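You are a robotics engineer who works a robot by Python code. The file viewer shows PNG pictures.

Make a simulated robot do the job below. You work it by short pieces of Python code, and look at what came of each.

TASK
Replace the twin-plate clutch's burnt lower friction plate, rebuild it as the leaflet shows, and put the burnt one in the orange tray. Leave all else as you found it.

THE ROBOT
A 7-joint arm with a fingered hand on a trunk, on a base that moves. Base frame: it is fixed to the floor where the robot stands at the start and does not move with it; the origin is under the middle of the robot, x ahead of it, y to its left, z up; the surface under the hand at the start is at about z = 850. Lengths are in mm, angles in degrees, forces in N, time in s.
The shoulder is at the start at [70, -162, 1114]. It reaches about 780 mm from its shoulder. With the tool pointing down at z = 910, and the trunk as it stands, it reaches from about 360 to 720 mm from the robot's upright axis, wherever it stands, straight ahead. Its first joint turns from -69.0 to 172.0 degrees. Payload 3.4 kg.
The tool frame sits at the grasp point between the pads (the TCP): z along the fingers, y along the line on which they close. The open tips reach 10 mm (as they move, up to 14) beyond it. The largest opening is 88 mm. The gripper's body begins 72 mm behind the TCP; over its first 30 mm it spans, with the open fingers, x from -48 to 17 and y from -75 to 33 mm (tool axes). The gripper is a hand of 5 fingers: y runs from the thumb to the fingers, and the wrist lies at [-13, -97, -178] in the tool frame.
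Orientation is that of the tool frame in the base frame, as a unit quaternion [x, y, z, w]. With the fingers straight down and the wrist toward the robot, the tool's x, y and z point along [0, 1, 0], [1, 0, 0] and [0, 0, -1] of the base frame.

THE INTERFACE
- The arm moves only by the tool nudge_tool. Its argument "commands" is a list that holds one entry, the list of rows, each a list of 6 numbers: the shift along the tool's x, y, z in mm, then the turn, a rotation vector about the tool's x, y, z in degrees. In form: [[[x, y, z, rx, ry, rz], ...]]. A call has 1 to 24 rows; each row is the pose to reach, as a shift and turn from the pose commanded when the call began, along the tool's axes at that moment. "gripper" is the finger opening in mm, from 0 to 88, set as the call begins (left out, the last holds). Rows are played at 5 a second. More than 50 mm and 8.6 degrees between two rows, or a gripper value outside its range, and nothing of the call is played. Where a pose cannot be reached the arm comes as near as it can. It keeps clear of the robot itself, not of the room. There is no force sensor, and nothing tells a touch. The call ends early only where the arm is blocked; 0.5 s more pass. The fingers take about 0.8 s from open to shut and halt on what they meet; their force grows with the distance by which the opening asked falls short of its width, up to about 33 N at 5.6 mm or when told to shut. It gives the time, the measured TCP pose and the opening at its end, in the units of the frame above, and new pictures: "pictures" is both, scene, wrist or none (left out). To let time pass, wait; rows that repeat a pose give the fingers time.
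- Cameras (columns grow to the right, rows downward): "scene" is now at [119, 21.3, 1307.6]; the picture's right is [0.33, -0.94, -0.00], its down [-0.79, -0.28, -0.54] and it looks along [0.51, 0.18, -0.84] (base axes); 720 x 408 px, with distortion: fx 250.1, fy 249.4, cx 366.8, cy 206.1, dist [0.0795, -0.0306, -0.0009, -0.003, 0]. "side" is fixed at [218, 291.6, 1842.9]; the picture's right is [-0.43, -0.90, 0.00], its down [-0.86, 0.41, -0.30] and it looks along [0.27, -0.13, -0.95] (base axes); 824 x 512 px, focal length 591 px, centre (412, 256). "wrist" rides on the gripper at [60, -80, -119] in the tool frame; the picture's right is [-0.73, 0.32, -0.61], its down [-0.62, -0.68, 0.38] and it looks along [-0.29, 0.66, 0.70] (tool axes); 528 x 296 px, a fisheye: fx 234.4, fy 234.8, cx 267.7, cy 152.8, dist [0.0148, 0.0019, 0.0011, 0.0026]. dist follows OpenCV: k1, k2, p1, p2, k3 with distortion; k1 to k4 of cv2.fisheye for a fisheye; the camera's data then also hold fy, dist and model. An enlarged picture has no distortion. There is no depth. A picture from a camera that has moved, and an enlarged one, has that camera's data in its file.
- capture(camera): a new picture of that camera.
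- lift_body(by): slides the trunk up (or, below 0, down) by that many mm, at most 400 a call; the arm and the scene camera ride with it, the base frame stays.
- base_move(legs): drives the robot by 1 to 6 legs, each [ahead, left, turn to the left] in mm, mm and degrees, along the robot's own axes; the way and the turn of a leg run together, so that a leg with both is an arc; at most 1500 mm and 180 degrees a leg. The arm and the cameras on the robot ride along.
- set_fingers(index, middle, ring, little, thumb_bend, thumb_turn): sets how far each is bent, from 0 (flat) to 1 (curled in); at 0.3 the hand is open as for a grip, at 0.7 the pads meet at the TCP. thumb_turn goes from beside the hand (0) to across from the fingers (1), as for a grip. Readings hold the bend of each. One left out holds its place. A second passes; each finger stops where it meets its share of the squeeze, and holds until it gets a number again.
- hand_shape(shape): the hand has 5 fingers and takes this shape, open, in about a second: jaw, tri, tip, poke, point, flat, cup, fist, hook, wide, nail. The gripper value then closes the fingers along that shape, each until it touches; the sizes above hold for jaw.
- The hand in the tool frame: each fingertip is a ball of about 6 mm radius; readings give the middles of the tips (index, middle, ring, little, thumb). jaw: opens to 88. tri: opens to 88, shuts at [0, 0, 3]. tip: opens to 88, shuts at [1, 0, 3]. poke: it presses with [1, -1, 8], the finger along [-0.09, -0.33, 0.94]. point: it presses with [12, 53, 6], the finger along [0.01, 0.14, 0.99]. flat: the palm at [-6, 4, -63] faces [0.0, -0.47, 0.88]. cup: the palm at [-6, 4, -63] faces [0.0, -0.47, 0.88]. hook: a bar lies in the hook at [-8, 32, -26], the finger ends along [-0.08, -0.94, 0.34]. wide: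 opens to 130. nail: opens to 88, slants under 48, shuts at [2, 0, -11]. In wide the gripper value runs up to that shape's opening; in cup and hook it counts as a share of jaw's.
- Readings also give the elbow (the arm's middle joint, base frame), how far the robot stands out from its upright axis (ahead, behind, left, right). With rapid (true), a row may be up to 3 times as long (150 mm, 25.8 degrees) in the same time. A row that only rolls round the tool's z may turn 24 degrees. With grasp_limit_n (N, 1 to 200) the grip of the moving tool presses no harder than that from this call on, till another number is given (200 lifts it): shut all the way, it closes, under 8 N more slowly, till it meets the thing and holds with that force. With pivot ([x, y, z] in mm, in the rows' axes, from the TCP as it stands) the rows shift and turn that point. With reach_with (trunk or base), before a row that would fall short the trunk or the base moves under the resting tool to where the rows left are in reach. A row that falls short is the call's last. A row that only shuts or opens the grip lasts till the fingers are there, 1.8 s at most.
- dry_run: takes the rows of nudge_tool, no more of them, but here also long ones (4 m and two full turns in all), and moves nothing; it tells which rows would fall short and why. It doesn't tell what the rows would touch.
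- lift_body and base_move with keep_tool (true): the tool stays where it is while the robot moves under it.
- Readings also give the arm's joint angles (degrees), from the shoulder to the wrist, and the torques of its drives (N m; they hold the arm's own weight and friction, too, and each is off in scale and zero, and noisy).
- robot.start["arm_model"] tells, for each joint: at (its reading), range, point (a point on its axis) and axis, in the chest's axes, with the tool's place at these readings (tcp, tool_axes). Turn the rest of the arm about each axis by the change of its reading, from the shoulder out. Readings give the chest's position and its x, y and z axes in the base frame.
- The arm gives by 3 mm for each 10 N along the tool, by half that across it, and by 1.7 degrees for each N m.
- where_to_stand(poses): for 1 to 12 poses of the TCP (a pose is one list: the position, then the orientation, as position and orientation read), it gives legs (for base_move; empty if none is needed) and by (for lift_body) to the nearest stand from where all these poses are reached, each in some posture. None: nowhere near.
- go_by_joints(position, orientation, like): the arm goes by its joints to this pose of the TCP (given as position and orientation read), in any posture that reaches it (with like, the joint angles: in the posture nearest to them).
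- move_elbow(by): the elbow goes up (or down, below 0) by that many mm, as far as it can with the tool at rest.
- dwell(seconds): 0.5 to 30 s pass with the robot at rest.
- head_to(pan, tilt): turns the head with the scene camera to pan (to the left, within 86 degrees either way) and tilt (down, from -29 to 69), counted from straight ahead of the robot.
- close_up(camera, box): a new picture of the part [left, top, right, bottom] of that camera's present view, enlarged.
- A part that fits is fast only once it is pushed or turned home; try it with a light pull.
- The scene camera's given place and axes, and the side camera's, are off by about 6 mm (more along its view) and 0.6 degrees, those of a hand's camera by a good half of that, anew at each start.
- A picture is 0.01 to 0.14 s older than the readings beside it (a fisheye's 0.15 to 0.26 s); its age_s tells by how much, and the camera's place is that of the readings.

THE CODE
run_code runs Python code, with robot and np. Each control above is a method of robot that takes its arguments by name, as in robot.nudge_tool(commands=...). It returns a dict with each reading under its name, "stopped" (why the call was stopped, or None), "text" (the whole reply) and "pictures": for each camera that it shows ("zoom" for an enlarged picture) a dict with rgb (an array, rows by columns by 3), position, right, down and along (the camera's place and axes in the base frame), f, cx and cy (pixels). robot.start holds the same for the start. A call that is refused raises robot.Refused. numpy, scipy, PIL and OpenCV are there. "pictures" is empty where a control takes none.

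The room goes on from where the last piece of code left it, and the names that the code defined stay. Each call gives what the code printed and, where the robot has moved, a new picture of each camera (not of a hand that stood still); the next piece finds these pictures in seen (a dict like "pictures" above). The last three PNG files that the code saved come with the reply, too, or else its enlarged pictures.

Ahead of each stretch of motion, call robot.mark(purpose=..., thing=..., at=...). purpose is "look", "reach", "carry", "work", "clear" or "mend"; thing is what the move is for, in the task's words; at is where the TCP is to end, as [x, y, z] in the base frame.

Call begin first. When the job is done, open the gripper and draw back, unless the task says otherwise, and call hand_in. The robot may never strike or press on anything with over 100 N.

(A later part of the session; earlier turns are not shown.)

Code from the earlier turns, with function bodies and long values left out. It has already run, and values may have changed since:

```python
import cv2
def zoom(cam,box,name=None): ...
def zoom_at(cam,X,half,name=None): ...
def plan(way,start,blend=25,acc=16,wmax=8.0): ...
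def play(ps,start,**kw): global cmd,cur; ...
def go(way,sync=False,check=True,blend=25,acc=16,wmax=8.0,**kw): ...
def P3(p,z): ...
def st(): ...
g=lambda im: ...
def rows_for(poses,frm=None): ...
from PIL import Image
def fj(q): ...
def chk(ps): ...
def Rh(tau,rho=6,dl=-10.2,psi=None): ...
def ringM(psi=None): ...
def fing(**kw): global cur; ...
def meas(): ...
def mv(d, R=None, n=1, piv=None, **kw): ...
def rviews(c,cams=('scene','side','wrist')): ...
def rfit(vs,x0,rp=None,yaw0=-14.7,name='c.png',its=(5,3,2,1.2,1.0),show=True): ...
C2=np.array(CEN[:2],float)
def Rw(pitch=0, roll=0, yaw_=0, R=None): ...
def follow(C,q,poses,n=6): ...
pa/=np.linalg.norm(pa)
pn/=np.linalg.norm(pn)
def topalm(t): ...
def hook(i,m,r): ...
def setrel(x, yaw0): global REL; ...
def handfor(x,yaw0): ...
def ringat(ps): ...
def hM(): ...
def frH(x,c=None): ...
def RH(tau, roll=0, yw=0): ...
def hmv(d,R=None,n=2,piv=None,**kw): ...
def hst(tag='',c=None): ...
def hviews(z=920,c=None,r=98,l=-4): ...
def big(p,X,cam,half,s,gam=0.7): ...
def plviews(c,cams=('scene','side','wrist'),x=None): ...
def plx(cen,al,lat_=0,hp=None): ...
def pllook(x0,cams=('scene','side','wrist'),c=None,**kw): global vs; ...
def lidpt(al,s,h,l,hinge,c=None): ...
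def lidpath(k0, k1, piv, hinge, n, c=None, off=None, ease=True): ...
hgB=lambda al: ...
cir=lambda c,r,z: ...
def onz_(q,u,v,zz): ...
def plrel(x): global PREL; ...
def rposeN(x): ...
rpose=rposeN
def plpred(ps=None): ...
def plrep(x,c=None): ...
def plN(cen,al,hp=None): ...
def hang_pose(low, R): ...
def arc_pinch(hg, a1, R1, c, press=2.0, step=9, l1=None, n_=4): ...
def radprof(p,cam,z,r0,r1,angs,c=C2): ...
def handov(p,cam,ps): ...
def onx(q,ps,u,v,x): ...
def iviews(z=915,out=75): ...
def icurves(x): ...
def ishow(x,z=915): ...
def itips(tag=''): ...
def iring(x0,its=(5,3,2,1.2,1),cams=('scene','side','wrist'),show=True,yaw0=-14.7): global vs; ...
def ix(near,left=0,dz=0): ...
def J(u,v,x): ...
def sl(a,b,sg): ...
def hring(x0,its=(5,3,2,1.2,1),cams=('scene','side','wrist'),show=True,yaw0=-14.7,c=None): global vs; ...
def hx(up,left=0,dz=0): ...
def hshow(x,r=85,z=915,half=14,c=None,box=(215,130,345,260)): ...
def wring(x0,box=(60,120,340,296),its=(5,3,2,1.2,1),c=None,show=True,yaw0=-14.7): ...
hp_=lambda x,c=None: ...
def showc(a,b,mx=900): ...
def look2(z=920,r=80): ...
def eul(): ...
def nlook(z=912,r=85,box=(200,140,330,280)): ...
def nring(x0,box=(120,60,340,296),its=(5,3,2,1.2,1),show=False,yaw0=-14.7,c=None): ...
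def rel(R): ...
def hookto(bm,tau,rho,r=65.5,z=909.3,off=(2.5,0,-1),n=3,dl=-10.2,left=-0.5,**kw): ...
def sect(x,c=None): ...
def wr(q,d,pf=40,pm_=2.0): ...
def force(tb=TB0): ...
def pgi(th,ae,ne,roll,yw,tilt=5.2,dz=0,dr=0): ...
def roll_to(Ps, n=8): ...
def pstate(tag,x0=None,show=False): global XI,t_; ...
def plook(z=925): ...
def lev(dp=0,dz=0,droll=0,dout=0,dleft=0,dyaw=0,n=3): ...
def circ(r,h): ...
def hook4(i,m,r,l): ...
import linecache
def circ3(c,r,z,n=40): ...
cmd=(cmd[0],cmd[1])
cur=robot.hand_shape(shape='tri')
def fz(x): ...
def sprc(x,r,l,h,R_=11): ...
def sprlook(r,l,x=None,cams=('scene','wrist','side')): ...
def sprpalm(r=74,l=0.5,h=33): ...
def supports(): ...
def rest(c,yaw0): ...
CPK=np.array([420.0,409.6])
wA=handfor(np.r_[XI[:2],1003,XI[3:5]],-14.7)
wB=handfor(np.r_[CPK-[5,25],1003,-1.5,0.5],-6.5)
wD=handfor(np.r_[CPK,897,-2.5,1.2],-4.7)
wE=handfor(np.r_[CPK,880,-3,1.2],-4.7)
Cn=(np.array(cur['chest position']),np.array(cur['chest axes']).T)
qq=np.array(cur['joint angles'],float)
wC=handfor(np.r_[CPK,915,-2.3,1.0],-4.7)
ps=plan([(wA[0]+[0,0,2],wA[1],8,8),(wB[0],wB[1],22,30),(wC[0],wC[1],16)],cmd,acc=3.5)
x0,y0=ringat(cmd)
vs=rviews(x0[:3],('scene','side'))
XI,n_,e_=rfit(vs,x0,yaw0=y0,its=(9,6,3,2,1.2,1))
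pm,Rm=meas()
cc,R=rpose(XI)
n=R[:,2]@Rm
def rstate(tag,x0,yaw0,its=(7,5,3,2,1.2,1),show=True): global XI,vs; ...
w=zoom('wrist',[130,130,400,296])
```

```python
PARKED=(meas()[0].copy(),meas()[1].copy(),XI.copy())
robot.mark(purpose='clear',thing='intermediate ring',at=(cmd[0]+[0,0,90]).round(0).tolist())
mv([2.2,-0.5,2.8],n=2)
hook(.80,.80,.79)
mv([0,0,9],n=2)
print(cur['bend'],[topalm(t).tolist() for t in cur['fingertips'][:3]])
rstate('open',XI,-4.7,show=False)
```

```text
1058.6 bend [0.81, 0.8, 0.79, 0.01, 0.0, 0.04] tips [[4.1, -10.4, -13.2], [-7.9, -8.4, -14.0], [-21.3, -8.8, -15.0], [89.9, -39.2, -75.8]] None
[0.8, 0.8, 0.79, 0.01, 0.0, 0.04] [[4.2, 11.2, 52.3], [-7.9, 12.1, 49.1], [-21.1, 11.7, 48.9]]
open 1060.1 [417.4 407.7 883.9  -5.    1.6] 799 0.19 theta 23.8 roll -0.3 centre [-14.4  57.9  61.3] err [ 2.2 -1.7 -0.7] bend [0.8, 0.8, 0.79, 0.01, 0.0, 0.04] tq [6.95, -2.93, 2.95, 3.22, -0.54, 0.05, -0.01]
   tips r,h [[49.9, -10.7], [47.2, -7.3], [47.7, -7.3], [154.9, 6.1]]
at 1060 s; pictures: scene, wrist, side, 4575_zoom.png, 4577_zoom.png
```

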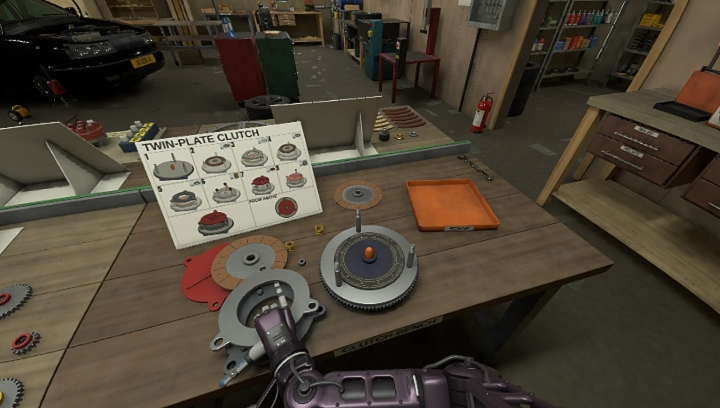

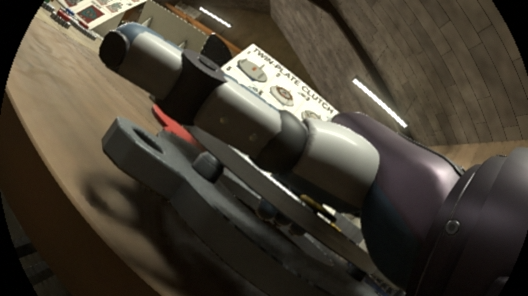

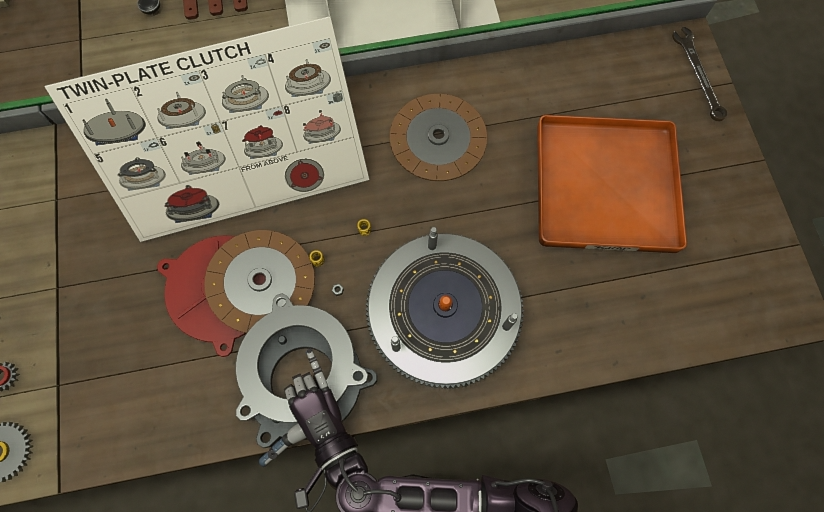

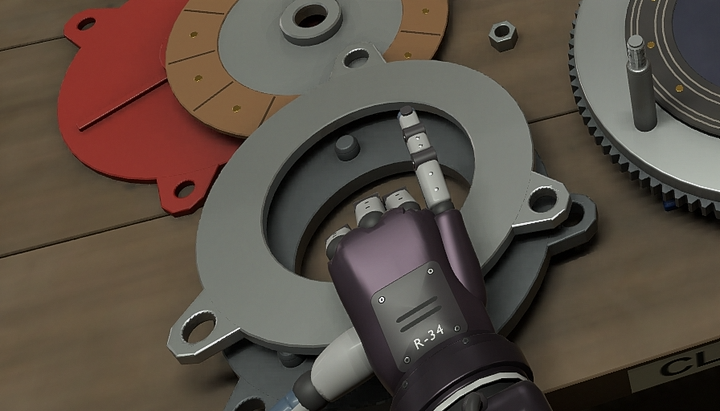

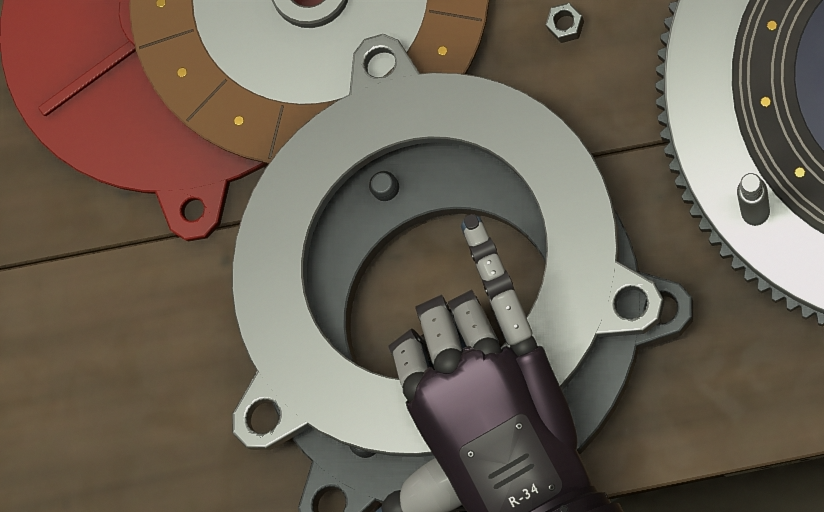

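```python
XIP=XI.copy()
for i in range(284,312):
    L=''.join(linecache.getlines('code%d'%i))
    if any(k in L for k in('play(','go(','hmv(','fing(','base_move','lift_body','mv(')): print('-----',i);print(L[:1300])
```

```text
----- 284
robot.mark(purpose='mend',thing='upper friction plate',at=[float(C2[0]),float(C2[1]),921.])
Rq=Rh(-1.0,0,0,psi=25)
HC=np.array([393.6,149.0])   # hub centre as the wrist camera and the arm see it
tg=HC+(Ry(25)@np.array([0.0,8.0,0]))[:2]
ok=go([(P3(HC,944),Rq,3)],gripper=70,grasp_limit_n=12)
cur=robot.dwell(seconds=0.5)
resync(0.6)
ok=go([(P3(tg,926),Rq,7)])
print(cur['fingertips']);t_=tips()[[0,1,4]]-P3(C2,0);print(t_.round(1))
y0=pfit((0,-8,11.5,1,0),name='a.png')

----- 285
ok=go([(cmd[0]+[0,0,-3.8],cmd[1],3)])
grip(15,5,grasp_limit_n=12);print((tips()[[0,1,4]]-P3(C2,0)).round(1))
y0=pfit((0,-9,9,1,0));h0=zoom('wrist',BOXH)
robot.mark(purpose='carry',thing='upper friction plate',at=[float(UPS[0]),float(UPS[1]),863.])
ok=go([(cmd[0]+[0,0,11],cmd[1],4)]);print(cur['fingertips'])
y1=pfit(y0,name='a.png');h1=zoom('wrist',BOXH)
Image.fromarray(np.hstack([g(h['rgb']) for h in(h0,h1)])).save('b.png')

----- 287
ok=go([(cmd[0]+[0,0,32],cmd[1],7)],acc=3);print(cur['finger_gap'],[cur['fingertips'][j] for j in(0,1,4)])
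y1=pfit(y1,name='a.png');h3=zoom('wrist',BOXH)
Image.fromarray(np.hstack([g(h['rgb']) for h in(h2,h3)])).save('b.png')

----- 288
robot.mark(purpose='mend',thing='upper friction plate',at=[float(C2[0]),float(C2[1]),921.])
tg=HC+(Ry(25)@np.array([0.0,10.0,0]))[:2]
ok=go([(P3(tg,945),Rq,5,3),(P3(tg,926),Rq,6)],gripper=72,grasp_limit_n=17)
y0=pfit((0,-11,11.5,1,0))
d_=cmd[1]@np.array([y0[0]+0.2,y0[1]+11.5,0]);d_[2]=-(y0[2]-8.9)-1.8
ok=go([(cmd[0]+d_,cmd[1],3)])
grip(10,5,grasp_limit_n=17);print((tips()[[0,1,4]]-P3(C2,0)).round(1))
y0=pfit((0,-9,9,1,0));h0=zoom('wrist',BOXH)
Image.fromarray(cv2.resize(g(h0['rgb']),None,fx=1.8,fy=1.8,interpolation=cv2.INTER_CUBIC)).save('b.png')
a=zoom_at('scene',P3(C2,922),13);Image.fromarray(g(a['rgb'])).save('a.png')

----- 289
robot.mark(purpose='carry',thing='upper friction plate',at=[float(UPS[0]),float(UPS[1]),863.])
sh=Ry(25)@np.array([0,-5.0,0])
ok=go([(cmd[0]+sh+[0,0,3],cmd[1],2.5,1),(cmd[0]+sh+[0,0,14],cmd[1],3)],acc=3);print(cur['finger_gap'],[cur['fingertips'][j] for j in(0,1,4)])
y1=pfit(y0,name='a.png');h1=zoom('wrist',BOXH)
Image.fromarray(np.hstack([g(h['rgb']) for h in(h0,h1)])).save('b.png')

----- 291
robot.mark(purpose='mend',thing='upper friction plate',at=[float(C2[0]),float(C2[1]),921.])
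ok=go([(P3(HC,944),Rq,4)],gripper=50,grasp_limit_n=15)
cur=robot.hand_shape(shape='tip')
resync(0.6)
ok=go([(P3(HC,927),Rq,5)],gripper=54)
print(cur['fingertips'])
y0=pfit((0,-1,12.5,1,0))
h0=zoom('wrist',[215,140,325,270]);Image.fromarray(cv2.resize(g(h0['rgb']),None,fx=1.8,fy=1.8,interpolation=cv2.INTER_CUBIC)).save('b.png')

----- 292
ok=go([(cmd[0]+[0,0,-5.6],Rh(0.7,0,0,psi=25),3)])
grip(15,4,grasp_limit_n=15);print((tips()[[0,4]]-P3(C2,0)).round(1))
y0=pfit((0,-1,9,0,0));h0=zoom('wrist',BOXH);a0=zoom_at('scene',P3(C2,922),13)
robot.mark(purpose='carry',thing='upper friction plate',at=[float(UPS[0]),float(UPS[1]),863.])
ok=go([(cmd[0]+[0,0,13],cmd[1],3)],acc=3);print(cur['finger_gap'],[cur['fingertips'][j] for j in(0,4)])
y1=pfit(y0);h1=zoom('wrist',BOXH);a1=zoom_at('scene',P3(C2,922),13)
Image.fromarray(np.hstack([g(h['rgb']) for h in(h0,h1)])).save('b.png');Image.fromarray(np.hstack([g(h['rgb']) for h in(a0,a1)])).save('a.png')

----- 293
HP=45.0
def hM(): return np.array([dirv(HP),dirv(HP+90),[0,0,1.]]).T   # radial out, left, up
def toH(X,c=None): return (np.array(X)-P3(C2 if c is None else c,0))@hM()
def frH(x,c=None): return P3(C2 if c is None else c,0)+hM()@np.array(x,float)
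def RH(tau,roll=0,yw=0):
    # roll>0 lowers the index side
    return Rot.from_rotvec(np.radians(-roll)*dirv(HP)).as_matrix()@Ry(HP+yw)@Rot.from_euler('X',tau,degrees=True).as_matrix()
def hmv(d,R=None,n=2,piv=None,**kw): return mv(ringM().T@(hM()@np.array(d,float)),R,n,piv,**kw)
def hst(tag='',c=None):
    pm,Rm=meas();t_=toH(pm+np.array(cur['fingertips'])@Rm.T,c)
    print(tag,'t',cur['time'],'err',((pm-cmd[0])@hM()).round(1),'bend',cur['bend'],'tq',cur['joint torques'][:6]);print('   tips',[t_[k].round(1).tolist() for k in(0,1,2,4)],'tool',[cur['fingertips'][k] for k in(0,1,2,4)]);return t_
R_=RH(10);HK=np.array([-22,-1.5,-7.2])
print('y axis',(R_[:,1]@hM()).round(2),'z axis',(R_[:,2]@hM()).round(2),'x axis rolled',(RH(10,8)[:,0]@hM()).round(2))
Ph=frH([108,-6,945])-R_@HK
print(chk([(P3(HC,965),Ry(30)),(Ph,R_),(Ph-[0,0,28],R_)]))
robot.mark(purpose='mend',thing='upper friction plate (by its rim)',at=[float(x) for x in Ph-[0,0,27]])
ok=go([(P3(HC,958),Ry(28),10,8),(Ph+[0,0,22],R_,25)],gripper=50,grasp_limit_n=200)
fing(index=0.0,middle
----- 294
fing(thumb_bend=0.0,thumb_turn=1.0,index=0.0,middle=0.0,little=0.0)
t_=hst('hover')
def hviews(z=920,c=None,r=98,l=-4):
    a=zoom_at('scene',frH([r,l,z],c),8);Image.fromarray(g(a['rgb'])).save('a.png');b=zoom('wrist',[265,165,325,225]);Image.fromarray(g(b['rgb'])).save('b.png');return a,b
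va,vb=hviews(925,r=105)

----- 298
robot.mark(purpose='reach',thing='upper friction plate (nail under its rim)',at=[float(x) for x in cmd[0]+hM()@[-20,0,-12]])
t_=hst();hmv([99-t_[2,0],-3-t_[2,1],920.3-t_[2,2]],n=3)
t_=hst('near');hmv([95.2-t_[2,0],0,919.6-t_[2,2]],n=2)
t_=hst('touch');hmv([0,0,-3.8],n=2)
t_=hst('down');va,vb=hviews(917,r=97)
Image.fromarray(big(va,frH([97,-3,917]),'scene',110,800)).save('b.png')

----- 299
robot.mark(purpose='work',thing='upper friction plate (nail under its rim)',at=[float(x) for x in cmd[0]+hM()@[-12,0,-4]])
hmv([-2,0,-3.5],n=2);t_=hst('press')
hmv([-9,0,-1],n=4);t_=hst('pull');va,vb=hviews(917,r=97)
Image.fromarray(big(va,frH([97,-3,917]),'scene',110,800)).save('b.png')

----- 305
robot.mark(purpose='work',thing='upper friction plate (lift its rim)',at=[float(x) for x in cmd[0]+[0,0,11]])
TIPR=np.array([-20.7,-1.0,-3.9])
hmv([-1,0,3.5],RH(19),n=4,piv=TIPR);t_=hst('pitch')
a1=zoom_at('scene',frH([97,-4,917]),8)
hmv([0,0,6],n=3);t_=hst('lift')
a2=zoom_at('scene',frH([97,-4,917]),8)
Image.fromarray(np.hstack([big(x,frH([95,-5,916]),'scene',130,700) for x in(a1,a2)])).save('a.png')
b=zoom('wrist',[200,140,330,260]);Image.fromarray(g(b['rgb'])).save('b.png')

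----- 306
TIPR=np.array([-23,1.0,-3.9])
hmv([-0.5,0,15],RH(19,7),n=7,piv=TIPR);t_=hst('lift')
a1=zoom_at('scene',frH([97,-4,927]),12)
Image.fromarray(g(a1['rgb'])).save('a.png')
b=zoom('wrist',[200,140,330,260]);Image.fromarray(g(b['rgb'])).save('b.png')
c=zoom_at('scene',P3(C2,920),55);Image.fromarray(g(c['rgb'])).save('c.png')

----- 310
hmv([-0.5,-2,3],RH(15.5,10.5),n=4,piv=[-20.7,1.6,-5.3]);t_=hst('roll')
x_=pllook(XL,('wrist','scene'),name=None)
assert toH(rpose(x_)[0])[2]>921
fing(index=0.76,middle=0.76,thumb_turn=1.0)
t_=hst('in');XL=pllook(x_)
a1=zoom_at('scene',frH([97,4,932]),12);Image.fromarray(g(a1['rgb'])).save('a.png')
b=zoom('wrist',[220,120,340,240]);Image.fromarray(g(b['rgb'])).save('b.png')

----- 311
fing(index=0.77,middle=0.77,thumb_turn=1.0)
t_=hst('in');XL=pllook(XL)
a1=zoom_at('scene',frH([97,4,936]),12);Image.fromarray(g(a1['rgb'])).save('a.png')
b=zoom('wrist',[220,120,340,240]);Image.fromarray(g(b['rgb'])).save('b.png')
at 1060 s; pictures: none, as the robot has not moved
```

```python
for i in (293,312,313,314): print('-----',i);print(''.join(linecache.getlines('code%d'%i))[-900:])
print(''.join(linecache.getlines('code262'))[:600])
a_=zoom_at('scene',P3(C2,903),48);Image.fromarray(cv2.resize(g(a_['rgb']),None,fx=2,fy=2,interpolation=cv2.INTER_CUBIC)).save('a.png')
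b_=zoom('side',[330,40,760,307]);Image.fromarray(cv2.resize(g(b_['rgb']),None,fx=1.7,fy=1.7,interpolation=cv2.INTER_CUBIC)).save('b.png')
c_=zoom_at('scene',[700,8,855],30);Image.fromarray(cv2.resize(g(c_['rgb']),None,fx=2,fy=2,interpolation=cv2.INTER_CUBIC)).save('c.png')
```

```text
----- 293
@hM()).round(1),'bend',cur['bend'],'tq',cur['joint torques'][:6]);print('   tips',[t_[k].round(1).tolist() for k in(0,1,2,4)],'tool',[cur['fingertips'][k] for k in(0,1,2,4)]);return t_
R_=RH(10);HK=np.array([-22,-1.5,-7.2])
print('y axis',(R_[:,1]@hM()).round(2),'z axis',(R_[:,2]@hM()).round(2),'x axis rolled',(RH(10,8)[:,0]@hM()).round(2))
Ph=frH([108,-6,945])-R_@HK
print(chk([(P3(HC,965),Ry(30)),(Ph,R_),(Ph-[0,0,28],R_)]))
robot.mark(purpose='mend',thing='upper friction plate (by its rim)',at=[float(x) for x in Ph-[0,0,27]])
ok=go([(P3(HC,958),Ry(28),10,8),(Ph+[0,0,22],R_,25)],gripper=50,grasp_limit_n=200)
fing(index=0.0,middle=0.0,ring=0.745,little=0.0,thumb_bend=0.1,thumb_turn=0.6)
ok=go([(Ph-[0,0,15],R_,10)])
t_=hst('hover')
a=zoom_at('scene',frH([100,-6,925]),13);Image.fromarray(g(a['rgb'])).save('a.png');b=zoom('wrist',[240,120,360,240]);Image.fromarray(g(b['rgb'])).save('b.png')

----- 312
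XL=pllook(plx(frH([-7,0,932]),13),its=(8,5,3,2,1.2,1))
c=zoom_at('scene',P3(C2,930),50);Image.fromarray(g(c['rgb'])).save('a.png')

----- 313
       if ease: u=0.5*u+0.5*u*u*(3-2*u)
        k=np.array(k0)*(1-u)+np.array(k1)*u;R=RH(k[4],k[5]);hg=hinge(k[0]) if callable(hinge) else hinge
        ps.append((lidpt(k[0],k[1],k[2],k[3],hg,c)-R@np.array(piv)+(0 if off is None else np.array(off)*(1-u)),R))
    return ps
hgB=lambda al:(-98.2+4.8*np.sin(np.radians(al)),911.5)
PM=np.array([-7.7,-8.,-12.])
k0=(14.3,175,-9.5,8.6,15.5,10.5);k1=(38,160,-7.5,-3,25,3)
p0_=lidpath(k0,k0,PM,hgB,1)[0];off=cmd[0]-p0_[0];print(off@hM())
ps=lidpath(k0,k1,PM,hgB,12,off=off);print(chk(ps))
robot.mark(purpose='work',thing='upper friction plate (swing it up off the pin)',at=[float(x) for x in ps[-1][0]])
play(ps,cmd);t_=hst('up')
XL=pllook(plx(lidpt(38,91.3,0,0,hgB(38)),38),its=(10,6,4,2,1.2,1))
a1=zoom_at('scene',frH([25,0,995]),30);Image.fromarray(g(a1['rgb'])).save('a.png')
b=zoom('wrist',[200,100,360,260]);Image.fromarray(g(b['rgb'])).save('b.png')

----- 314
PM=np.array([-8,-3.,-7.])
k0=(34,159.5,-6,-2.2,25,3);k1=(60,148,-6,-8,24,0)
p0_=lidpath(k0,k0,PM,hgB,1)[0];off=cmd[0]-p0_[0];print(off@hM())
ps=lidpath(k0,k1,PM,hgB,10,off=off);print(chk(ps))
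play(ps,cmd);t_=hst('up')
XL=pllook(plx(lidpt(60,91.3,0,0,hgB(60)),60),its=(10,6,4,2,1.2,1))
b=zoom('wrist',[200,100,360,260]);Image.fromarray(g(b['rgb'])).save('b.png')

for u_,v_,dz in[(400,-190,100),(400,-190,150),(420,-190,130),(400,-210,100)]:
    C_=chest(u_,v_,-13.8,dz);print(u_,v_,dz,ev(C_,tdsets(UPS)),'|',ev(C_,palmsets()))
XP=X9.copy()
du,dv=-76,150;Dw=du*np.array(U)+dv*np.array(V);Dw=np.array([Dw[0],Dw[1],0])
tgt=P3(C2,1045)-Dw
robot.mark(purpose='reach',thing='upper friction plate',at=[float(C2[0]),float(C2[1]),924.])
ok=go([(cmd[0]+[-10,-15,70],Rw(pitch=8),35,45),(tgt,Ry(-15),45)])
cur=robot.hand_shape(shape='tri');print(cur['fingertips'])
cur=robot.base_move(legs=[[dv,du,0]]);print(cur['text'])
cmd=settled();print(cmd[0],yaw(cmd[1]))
at 1060 s; pictures: a.png, b.png, c.png
```

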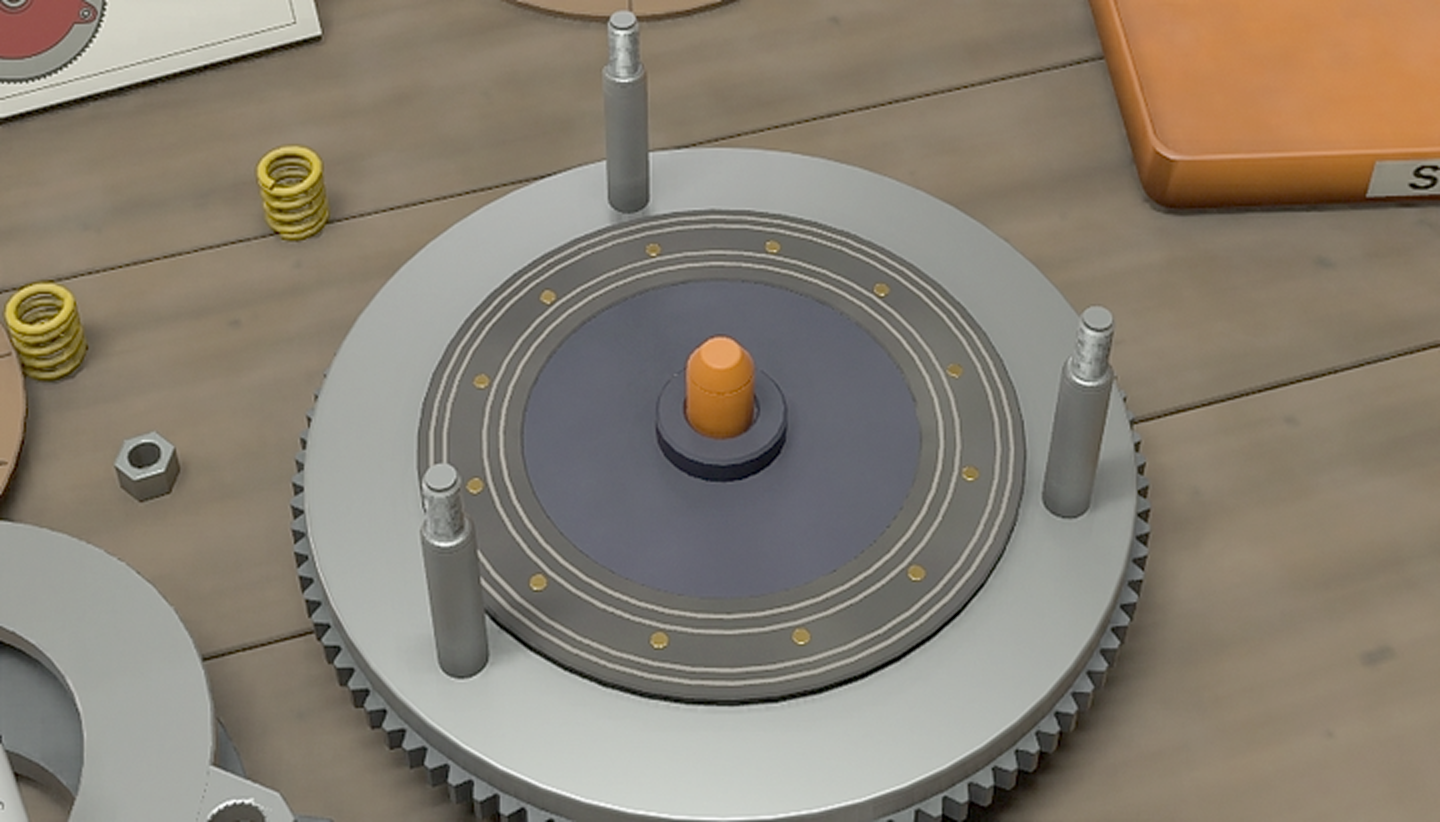

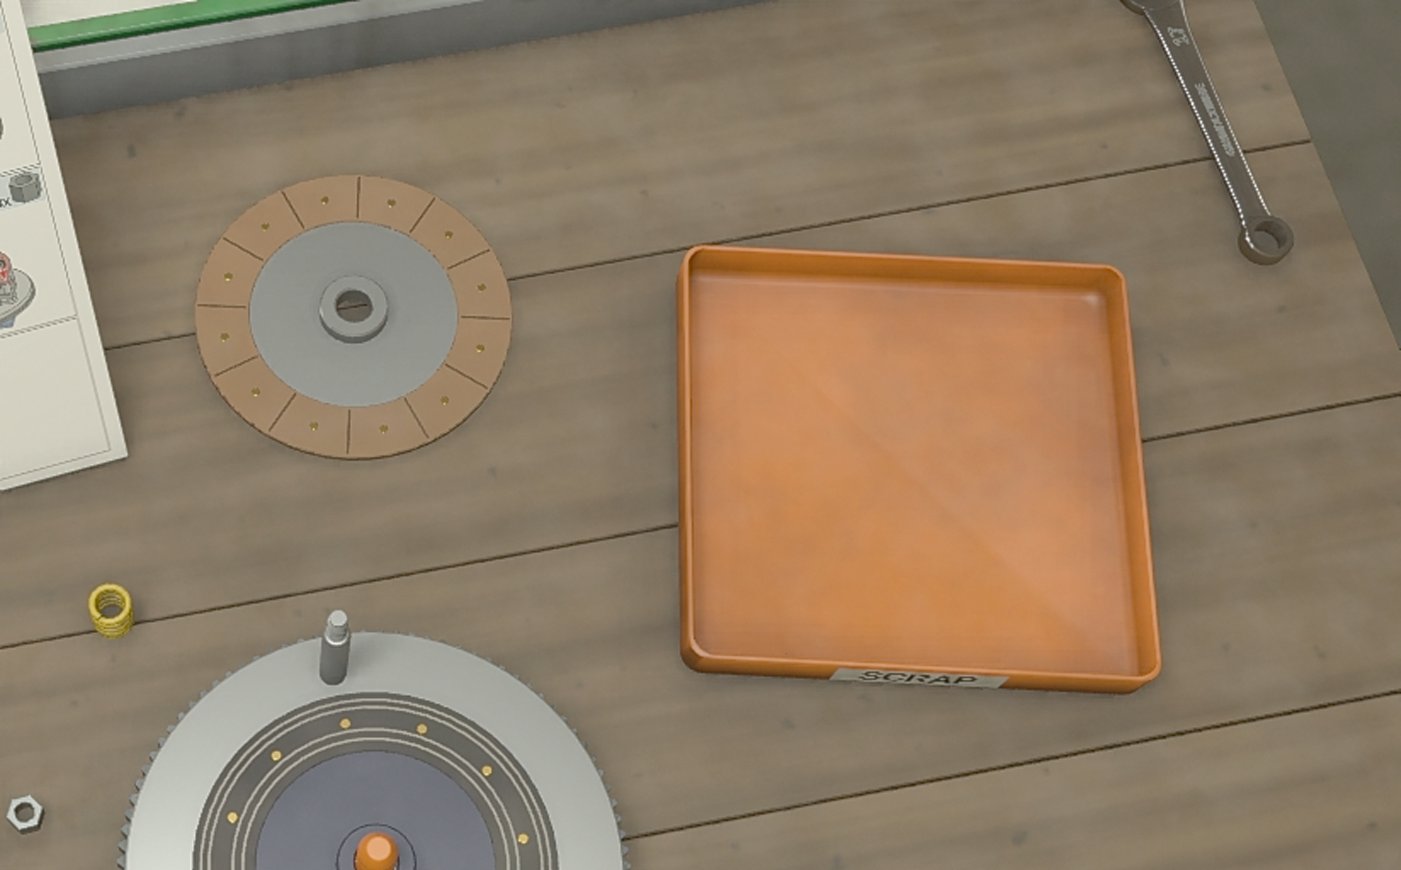

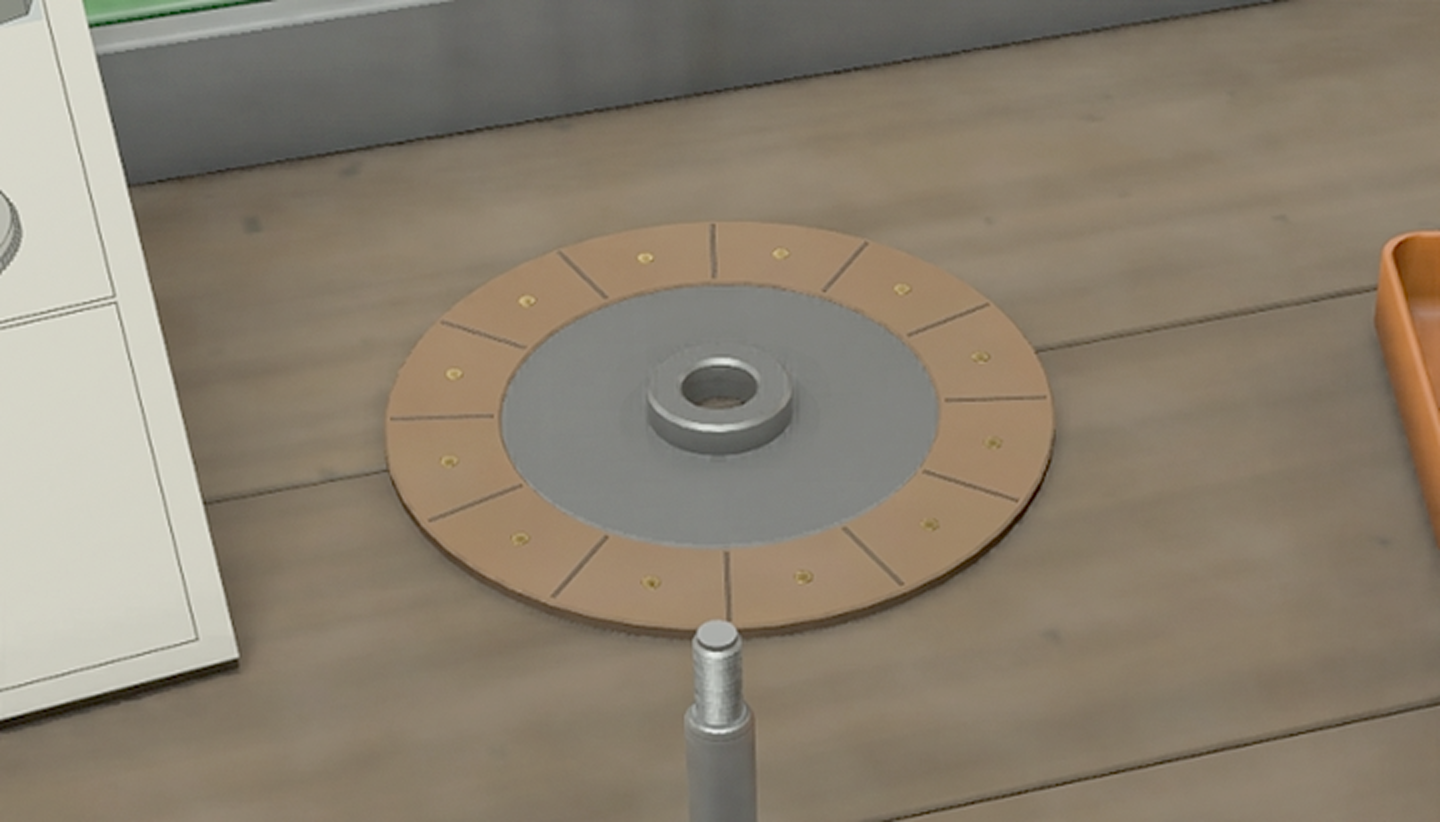

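```python
HP=45.0;PSI=-8.0
R_=RH(10);HK=np.array([-21.5,-1.0,-4.5])
Ph=frH([106,-4,925])-R_@HK
robot.mark(purpose='reach',thing='burnt friction plate (by its rim)',at=(Ph-[0,0,20]).round(0).tolist())
ok=go([(cmd[0]+[0,0,75],Rw(pitch=4),18)],acc=8)
fing(index=0.0,middle=0.0,ring=0.745,little=0.0,thumb_bend=0.0,thumb_turn=1.0)
way=[(np.array([430,320,1040.]),Rh(-15,2,-25),40,40),(Ph+[0,0,85],R_,35,30),(Ph,R_,14)]
print(chk([w[:2] for w in way]))
ok=go(way)
t_=hst('hover')
va,vb=hviews(908,r=100)
c_=zoom_at('scene',[370,408,895],30,'c.png')
```

```text
t 1061.7 tcp [387.16 419.44 954.53] yaw 1.5 tilt [38.9   4.85] err [-0.03 -2.3   1.24] (end [-0.69 -0.34  1.51] ) gap 96.3 q [29.6, 16.3, -70.4, 117.7, -34.9, -68.3, 67.1] tq [6.88, -1.74, 3.65, 3.66, -0.54, 0.22, 0.04]
1063.0 bend [0.29, 0.26, 0.74, 0.02, 0.0, 0.63] tips [[7.3, 53.3, -0.4], [-8.9, 55.9, 3.7], [-22.0, -2.5, -6.6], [46.7, -65.6, -18.0]] None
ok
t 1067.4 tcp [457.74 236.8  921.52] yaw 45.0 tilt [-6.94 -6.86] err [ 0.88 -0.41  1.13] (end [-0.47 -0.9  -0.39] ) gap 132.3 q [70.7, 28.3, -76.2, 73.0, 80.4, -63.1, -17.5] tq [14.09, 0.57, 5.31, 1.28, 0.3, 0.31, -0.03]
hover t 1067.4 err [-0.3 -0.6  0.4] bend [0.0, 0.0, 0.74, 0.02, 0.0, 0.98] tq [14.09, 0.57, 5.31, 1.28, 0.3, 0.31]
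   tips [[189.0, 26.6, 927.0], [196.5, 8.2, 921.3], [104.6, -5.1, 927.7], [41.9, 19.4, 938.3]] tool [[9.7, 80.8, -20.4], [-8.7, 89.2, -16.1], [-22.0, -2.5, -6.6], [2.5, -66.0, -6.3]]
at 1067 s; pictures: scene, wrist, side, a.png, b.png, c.png
```

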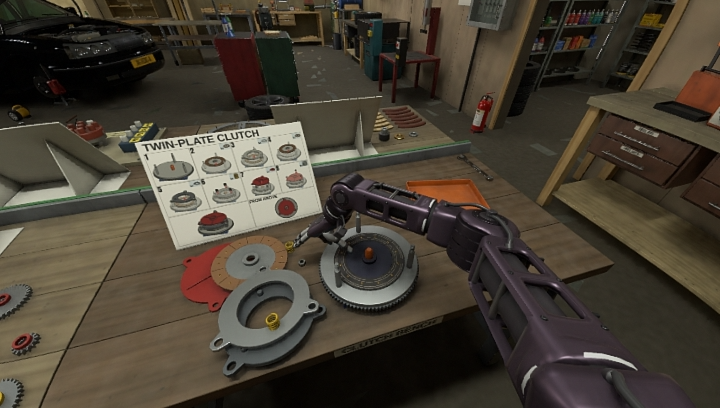

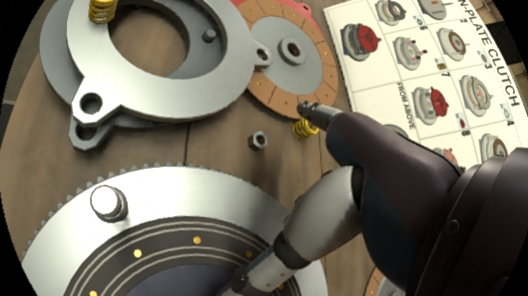

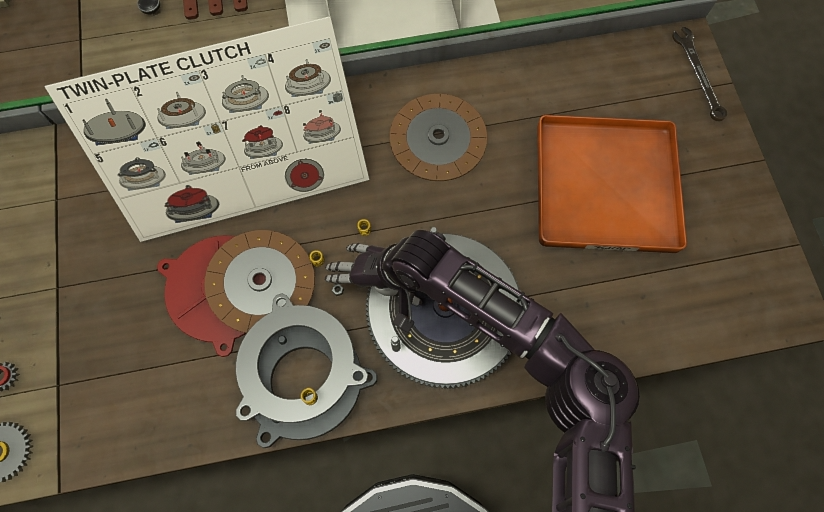

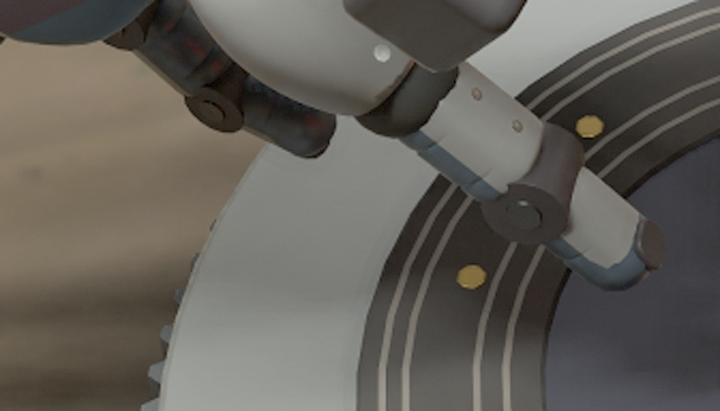

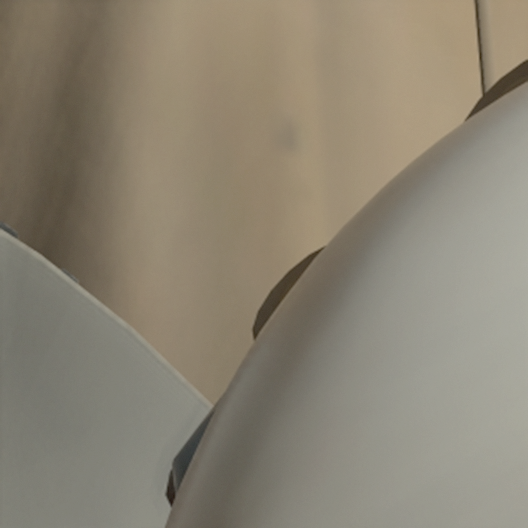

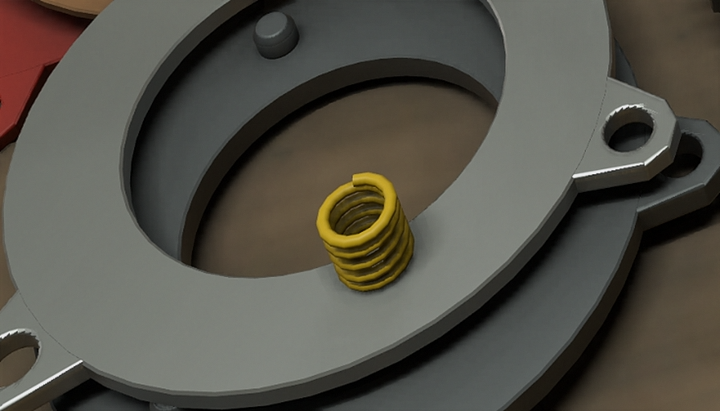

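```python
hmv([99-t_[2,0],-3-t_[2,1],907.2-t_[2,2]],n=4)
t_=hst('near');hmv([95.6-t_[2,0],0,905.6-t_[2,2]],n=2)
t_=hst('touch')
robot.mark(purpose='work',thing='burnt friction plate (nail under its rim)',at=[float(x) for x in cmd[0]+hM()@[-11,0,-6]])
hmv([0,0,-3.8],n=2);t_=hst('down')
hmv([-2,0,-2.0],n=2);t_=hst('press')
hmv([-9,0,-0.5],n=4);t_=hst('pull')
a=zoom_at('scene',frH([95,-3,904]),8);Image.fromarray(big(a,frH([95,-3,903]),'scene',150,900)).save('a.png')
```

```text
near t 1068.6 err [-0.9  0.3  1.6] bend [0.0, 0.0, 0.74, 0.02, 0.0, 0.98] tq [13.18, 0.66, 5.31, 1.22, 0.16, 0.42]
   tips [[182.9, 29.6, 907.8], [190.4, 11.2, 902.1], [98.5, -2.1, 908.5], [35.8, 22.4, 919.0]] tool [[9.7, 80.8, -20.4], [-8.7, 89.2, -16.1], [-22.0, -2.5, -6.6], [2.5, -66.0, -6.3]]
touch t 1069.2 err [-1.   0.2  1.1] bend [0.0, 0.0, 0.74, 0.02, 0.0, 0.98] tq [13.47, 0.76, 5.35, 1.3, 0.16, 0.42]
   tips [[179.9, 29.5, 904.4], [187.5, 11.2, 898.7], [95.5, -2.2, 905.1], [32.9, 22.2, 915.8]] tool [[9.7, 80.8, -20.4], [-8.7, 89.2, -16.1], [-22.0, -2.5, -6.6], [2.5, -66.0, -6.3]]
down t 1070.1 err [-1.6 -0.4  2.2] bend [0.0, 0.0, 0.74, 0.02, 0.0, 0.98] tq [13.18, 0.45, 5.19, 1.02, 0.21, 0.26]
   tips [[179.3, 28.9, 901.7], [186.8, 10.5, 896.0], [94.8, -2.8, 902.3], [32.2, 21.6, 912.9]] tool [[9.7, 80.8, -20.4], [-8.7, 89.2, -16.1], [-22.0, -2.5, -6.6], [2.5, -66.0, -6.3]]
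press t 1071.1 err [0.1 0.6 3.1] bend [0.0, 0.0, 0.75, 0.02, 0.0, 0.98] tq [11.71, 1.01, 4.75, 0.84, 0.02, 0.24]
   tips [[179.0, 29.9, 900.6], [186.5, 11.5, 895.0], [94.4, -3.2, 900.6], [31.9, 22.7, 911.9]] tool [[9.7, 80.8, -20.4], [-8.7, 89.2, -16.1], [-23.4, -2.5, -5.9], [2.5, -66.0, -6.3]]
pull t 1072.4 err [5.1 1.1 4. ] bend [0.0, 0.0, 0.74, 0.02, 0.0, 0.98] tq [10.52, 5.71, 3.02, -1.26, -0.46, -1.45]
   tips [[174.9, 31.2, 901.5], [182.6, 12.9, 895.9], [93.0, -2.9, 901.4], [27.8, 22.6, 912.0]] tool [[9.7, 80.8, -20.4], [-8.7, 89.2, -16.1], [-23.6, -0.2, -6.6], [2.5, -66.0, -6.3]]
at 1072 s; pictures: scene, wrist, side, a.png
```

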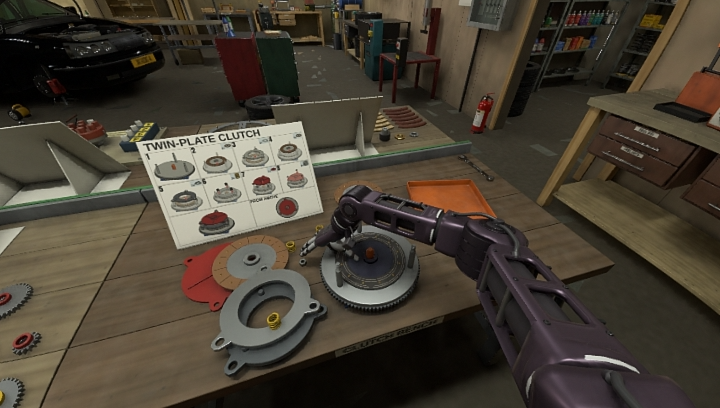

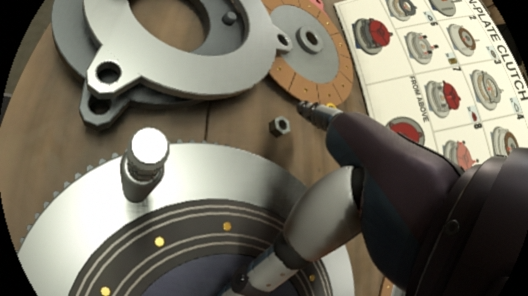

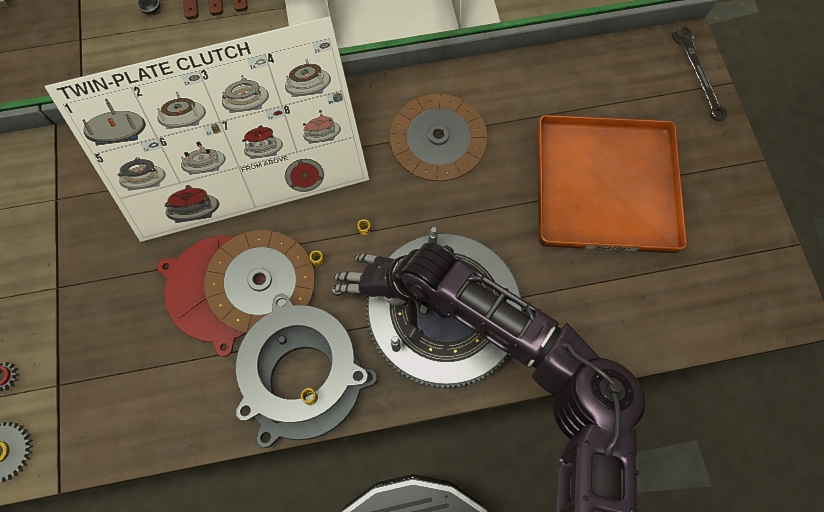

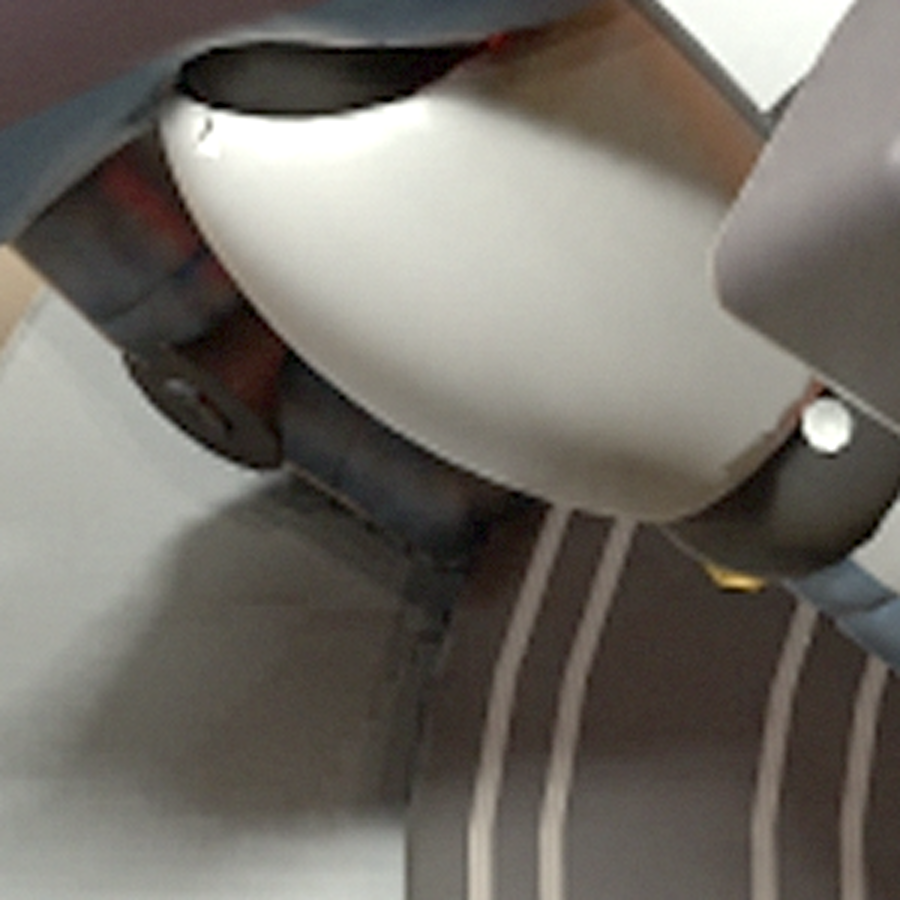

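```python
import linecache, inspect
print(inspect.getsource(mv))
ks=sorted([int(k[4:]) for k in linecache.cache if k.startswith('code') and k[4:].isdigit()])
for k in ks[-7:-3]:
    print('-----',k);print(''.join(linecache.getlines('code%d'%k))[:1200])
s_=robot.capture(camera='side')['pictures']['side'];Image.fromarray(cv2.resize(g(s_['rgb']),None,fx=1.6,fy=1.6,interpolation=cv2.INTER_CUBIC)).save('a.png')
c=zoom_at('scene',P3(C2,910),70);Image.fromarray(g(c['rgb'])).save('b.png')
a1=zoom_at('scene',frH([95,-4,903]),10);Image.fromarray(g(a1['rgb'])).save('c.png')
t_=hst('now')
```

```text
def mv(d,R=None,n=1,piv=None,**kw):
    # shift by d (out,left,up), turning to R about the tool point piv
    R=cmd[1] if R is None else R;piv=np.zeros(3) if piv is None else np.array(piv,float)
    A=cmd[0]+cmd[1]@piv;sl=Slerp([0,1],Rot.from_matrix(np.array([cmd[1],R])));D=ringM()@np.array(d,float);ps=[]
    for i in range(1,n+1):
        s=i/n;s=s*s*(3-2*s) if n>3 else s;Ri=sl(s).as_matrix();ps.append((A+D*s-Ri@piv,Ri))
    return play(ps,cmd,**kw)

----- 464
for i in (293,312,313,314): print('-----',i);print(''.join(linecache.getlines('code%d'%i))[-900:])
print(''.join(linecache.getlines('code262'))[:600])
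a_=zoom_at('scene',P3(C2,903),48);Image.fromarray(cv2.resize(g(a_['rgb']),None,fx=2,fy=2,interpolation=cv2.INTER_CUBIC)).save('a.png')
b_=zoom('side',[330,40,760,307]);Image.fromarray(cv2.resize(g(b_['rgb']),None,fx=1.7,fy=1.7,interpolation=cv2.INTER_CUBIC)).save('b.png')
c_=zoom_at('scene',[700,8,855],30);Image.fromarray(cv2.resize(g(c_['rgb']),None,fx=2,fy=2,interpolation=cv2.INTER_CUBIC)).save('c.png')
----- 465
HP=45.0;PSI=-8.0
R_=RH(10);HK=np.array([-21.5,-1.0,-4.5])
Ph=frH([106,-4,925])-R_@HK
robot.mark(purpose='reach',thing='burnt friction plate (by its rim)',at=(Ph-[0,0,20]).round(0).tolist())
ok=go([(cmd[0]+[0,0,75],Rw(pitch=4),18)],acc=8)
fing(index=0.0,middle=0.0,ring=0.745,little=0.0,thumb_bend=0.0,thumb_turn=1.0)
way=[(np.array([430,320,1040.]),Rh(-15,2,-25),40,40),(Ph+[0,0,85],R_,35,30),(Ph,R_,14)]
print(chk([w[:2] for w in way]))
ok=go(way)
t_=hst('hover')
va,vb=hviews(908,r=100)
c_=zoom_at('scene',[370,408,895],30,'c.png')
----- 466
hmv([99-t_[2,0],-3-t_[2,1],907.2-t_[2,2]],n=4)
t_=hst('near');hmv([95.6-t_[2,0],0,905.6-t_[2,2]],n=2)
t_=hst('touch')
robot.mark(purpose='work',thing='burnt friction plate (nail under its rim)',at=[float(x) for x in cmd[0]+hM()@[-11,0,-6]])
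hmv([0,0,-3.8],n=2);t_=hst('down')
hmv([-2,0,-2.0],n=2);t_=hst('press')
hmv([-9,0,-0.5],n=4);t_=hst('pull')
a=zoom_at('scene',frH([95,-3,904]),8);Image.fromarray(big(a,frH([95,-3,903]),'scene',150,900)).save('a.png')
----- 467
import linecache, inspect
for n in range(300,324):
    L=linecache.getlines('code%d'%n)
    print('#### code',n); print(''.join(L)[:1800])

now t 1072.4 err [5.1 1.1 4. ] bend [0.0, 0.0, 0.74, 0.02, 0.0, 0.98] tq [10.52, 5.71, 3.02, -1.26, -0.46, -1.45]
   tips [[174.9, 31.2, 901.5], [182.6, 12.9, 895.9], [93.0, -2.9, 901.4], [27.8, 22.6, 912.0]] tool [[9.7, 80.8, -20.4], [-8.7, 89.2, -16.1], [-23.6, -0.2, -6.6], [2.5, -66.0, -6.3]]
at 1072 s; pictures: a.png, b.png, c.png
```

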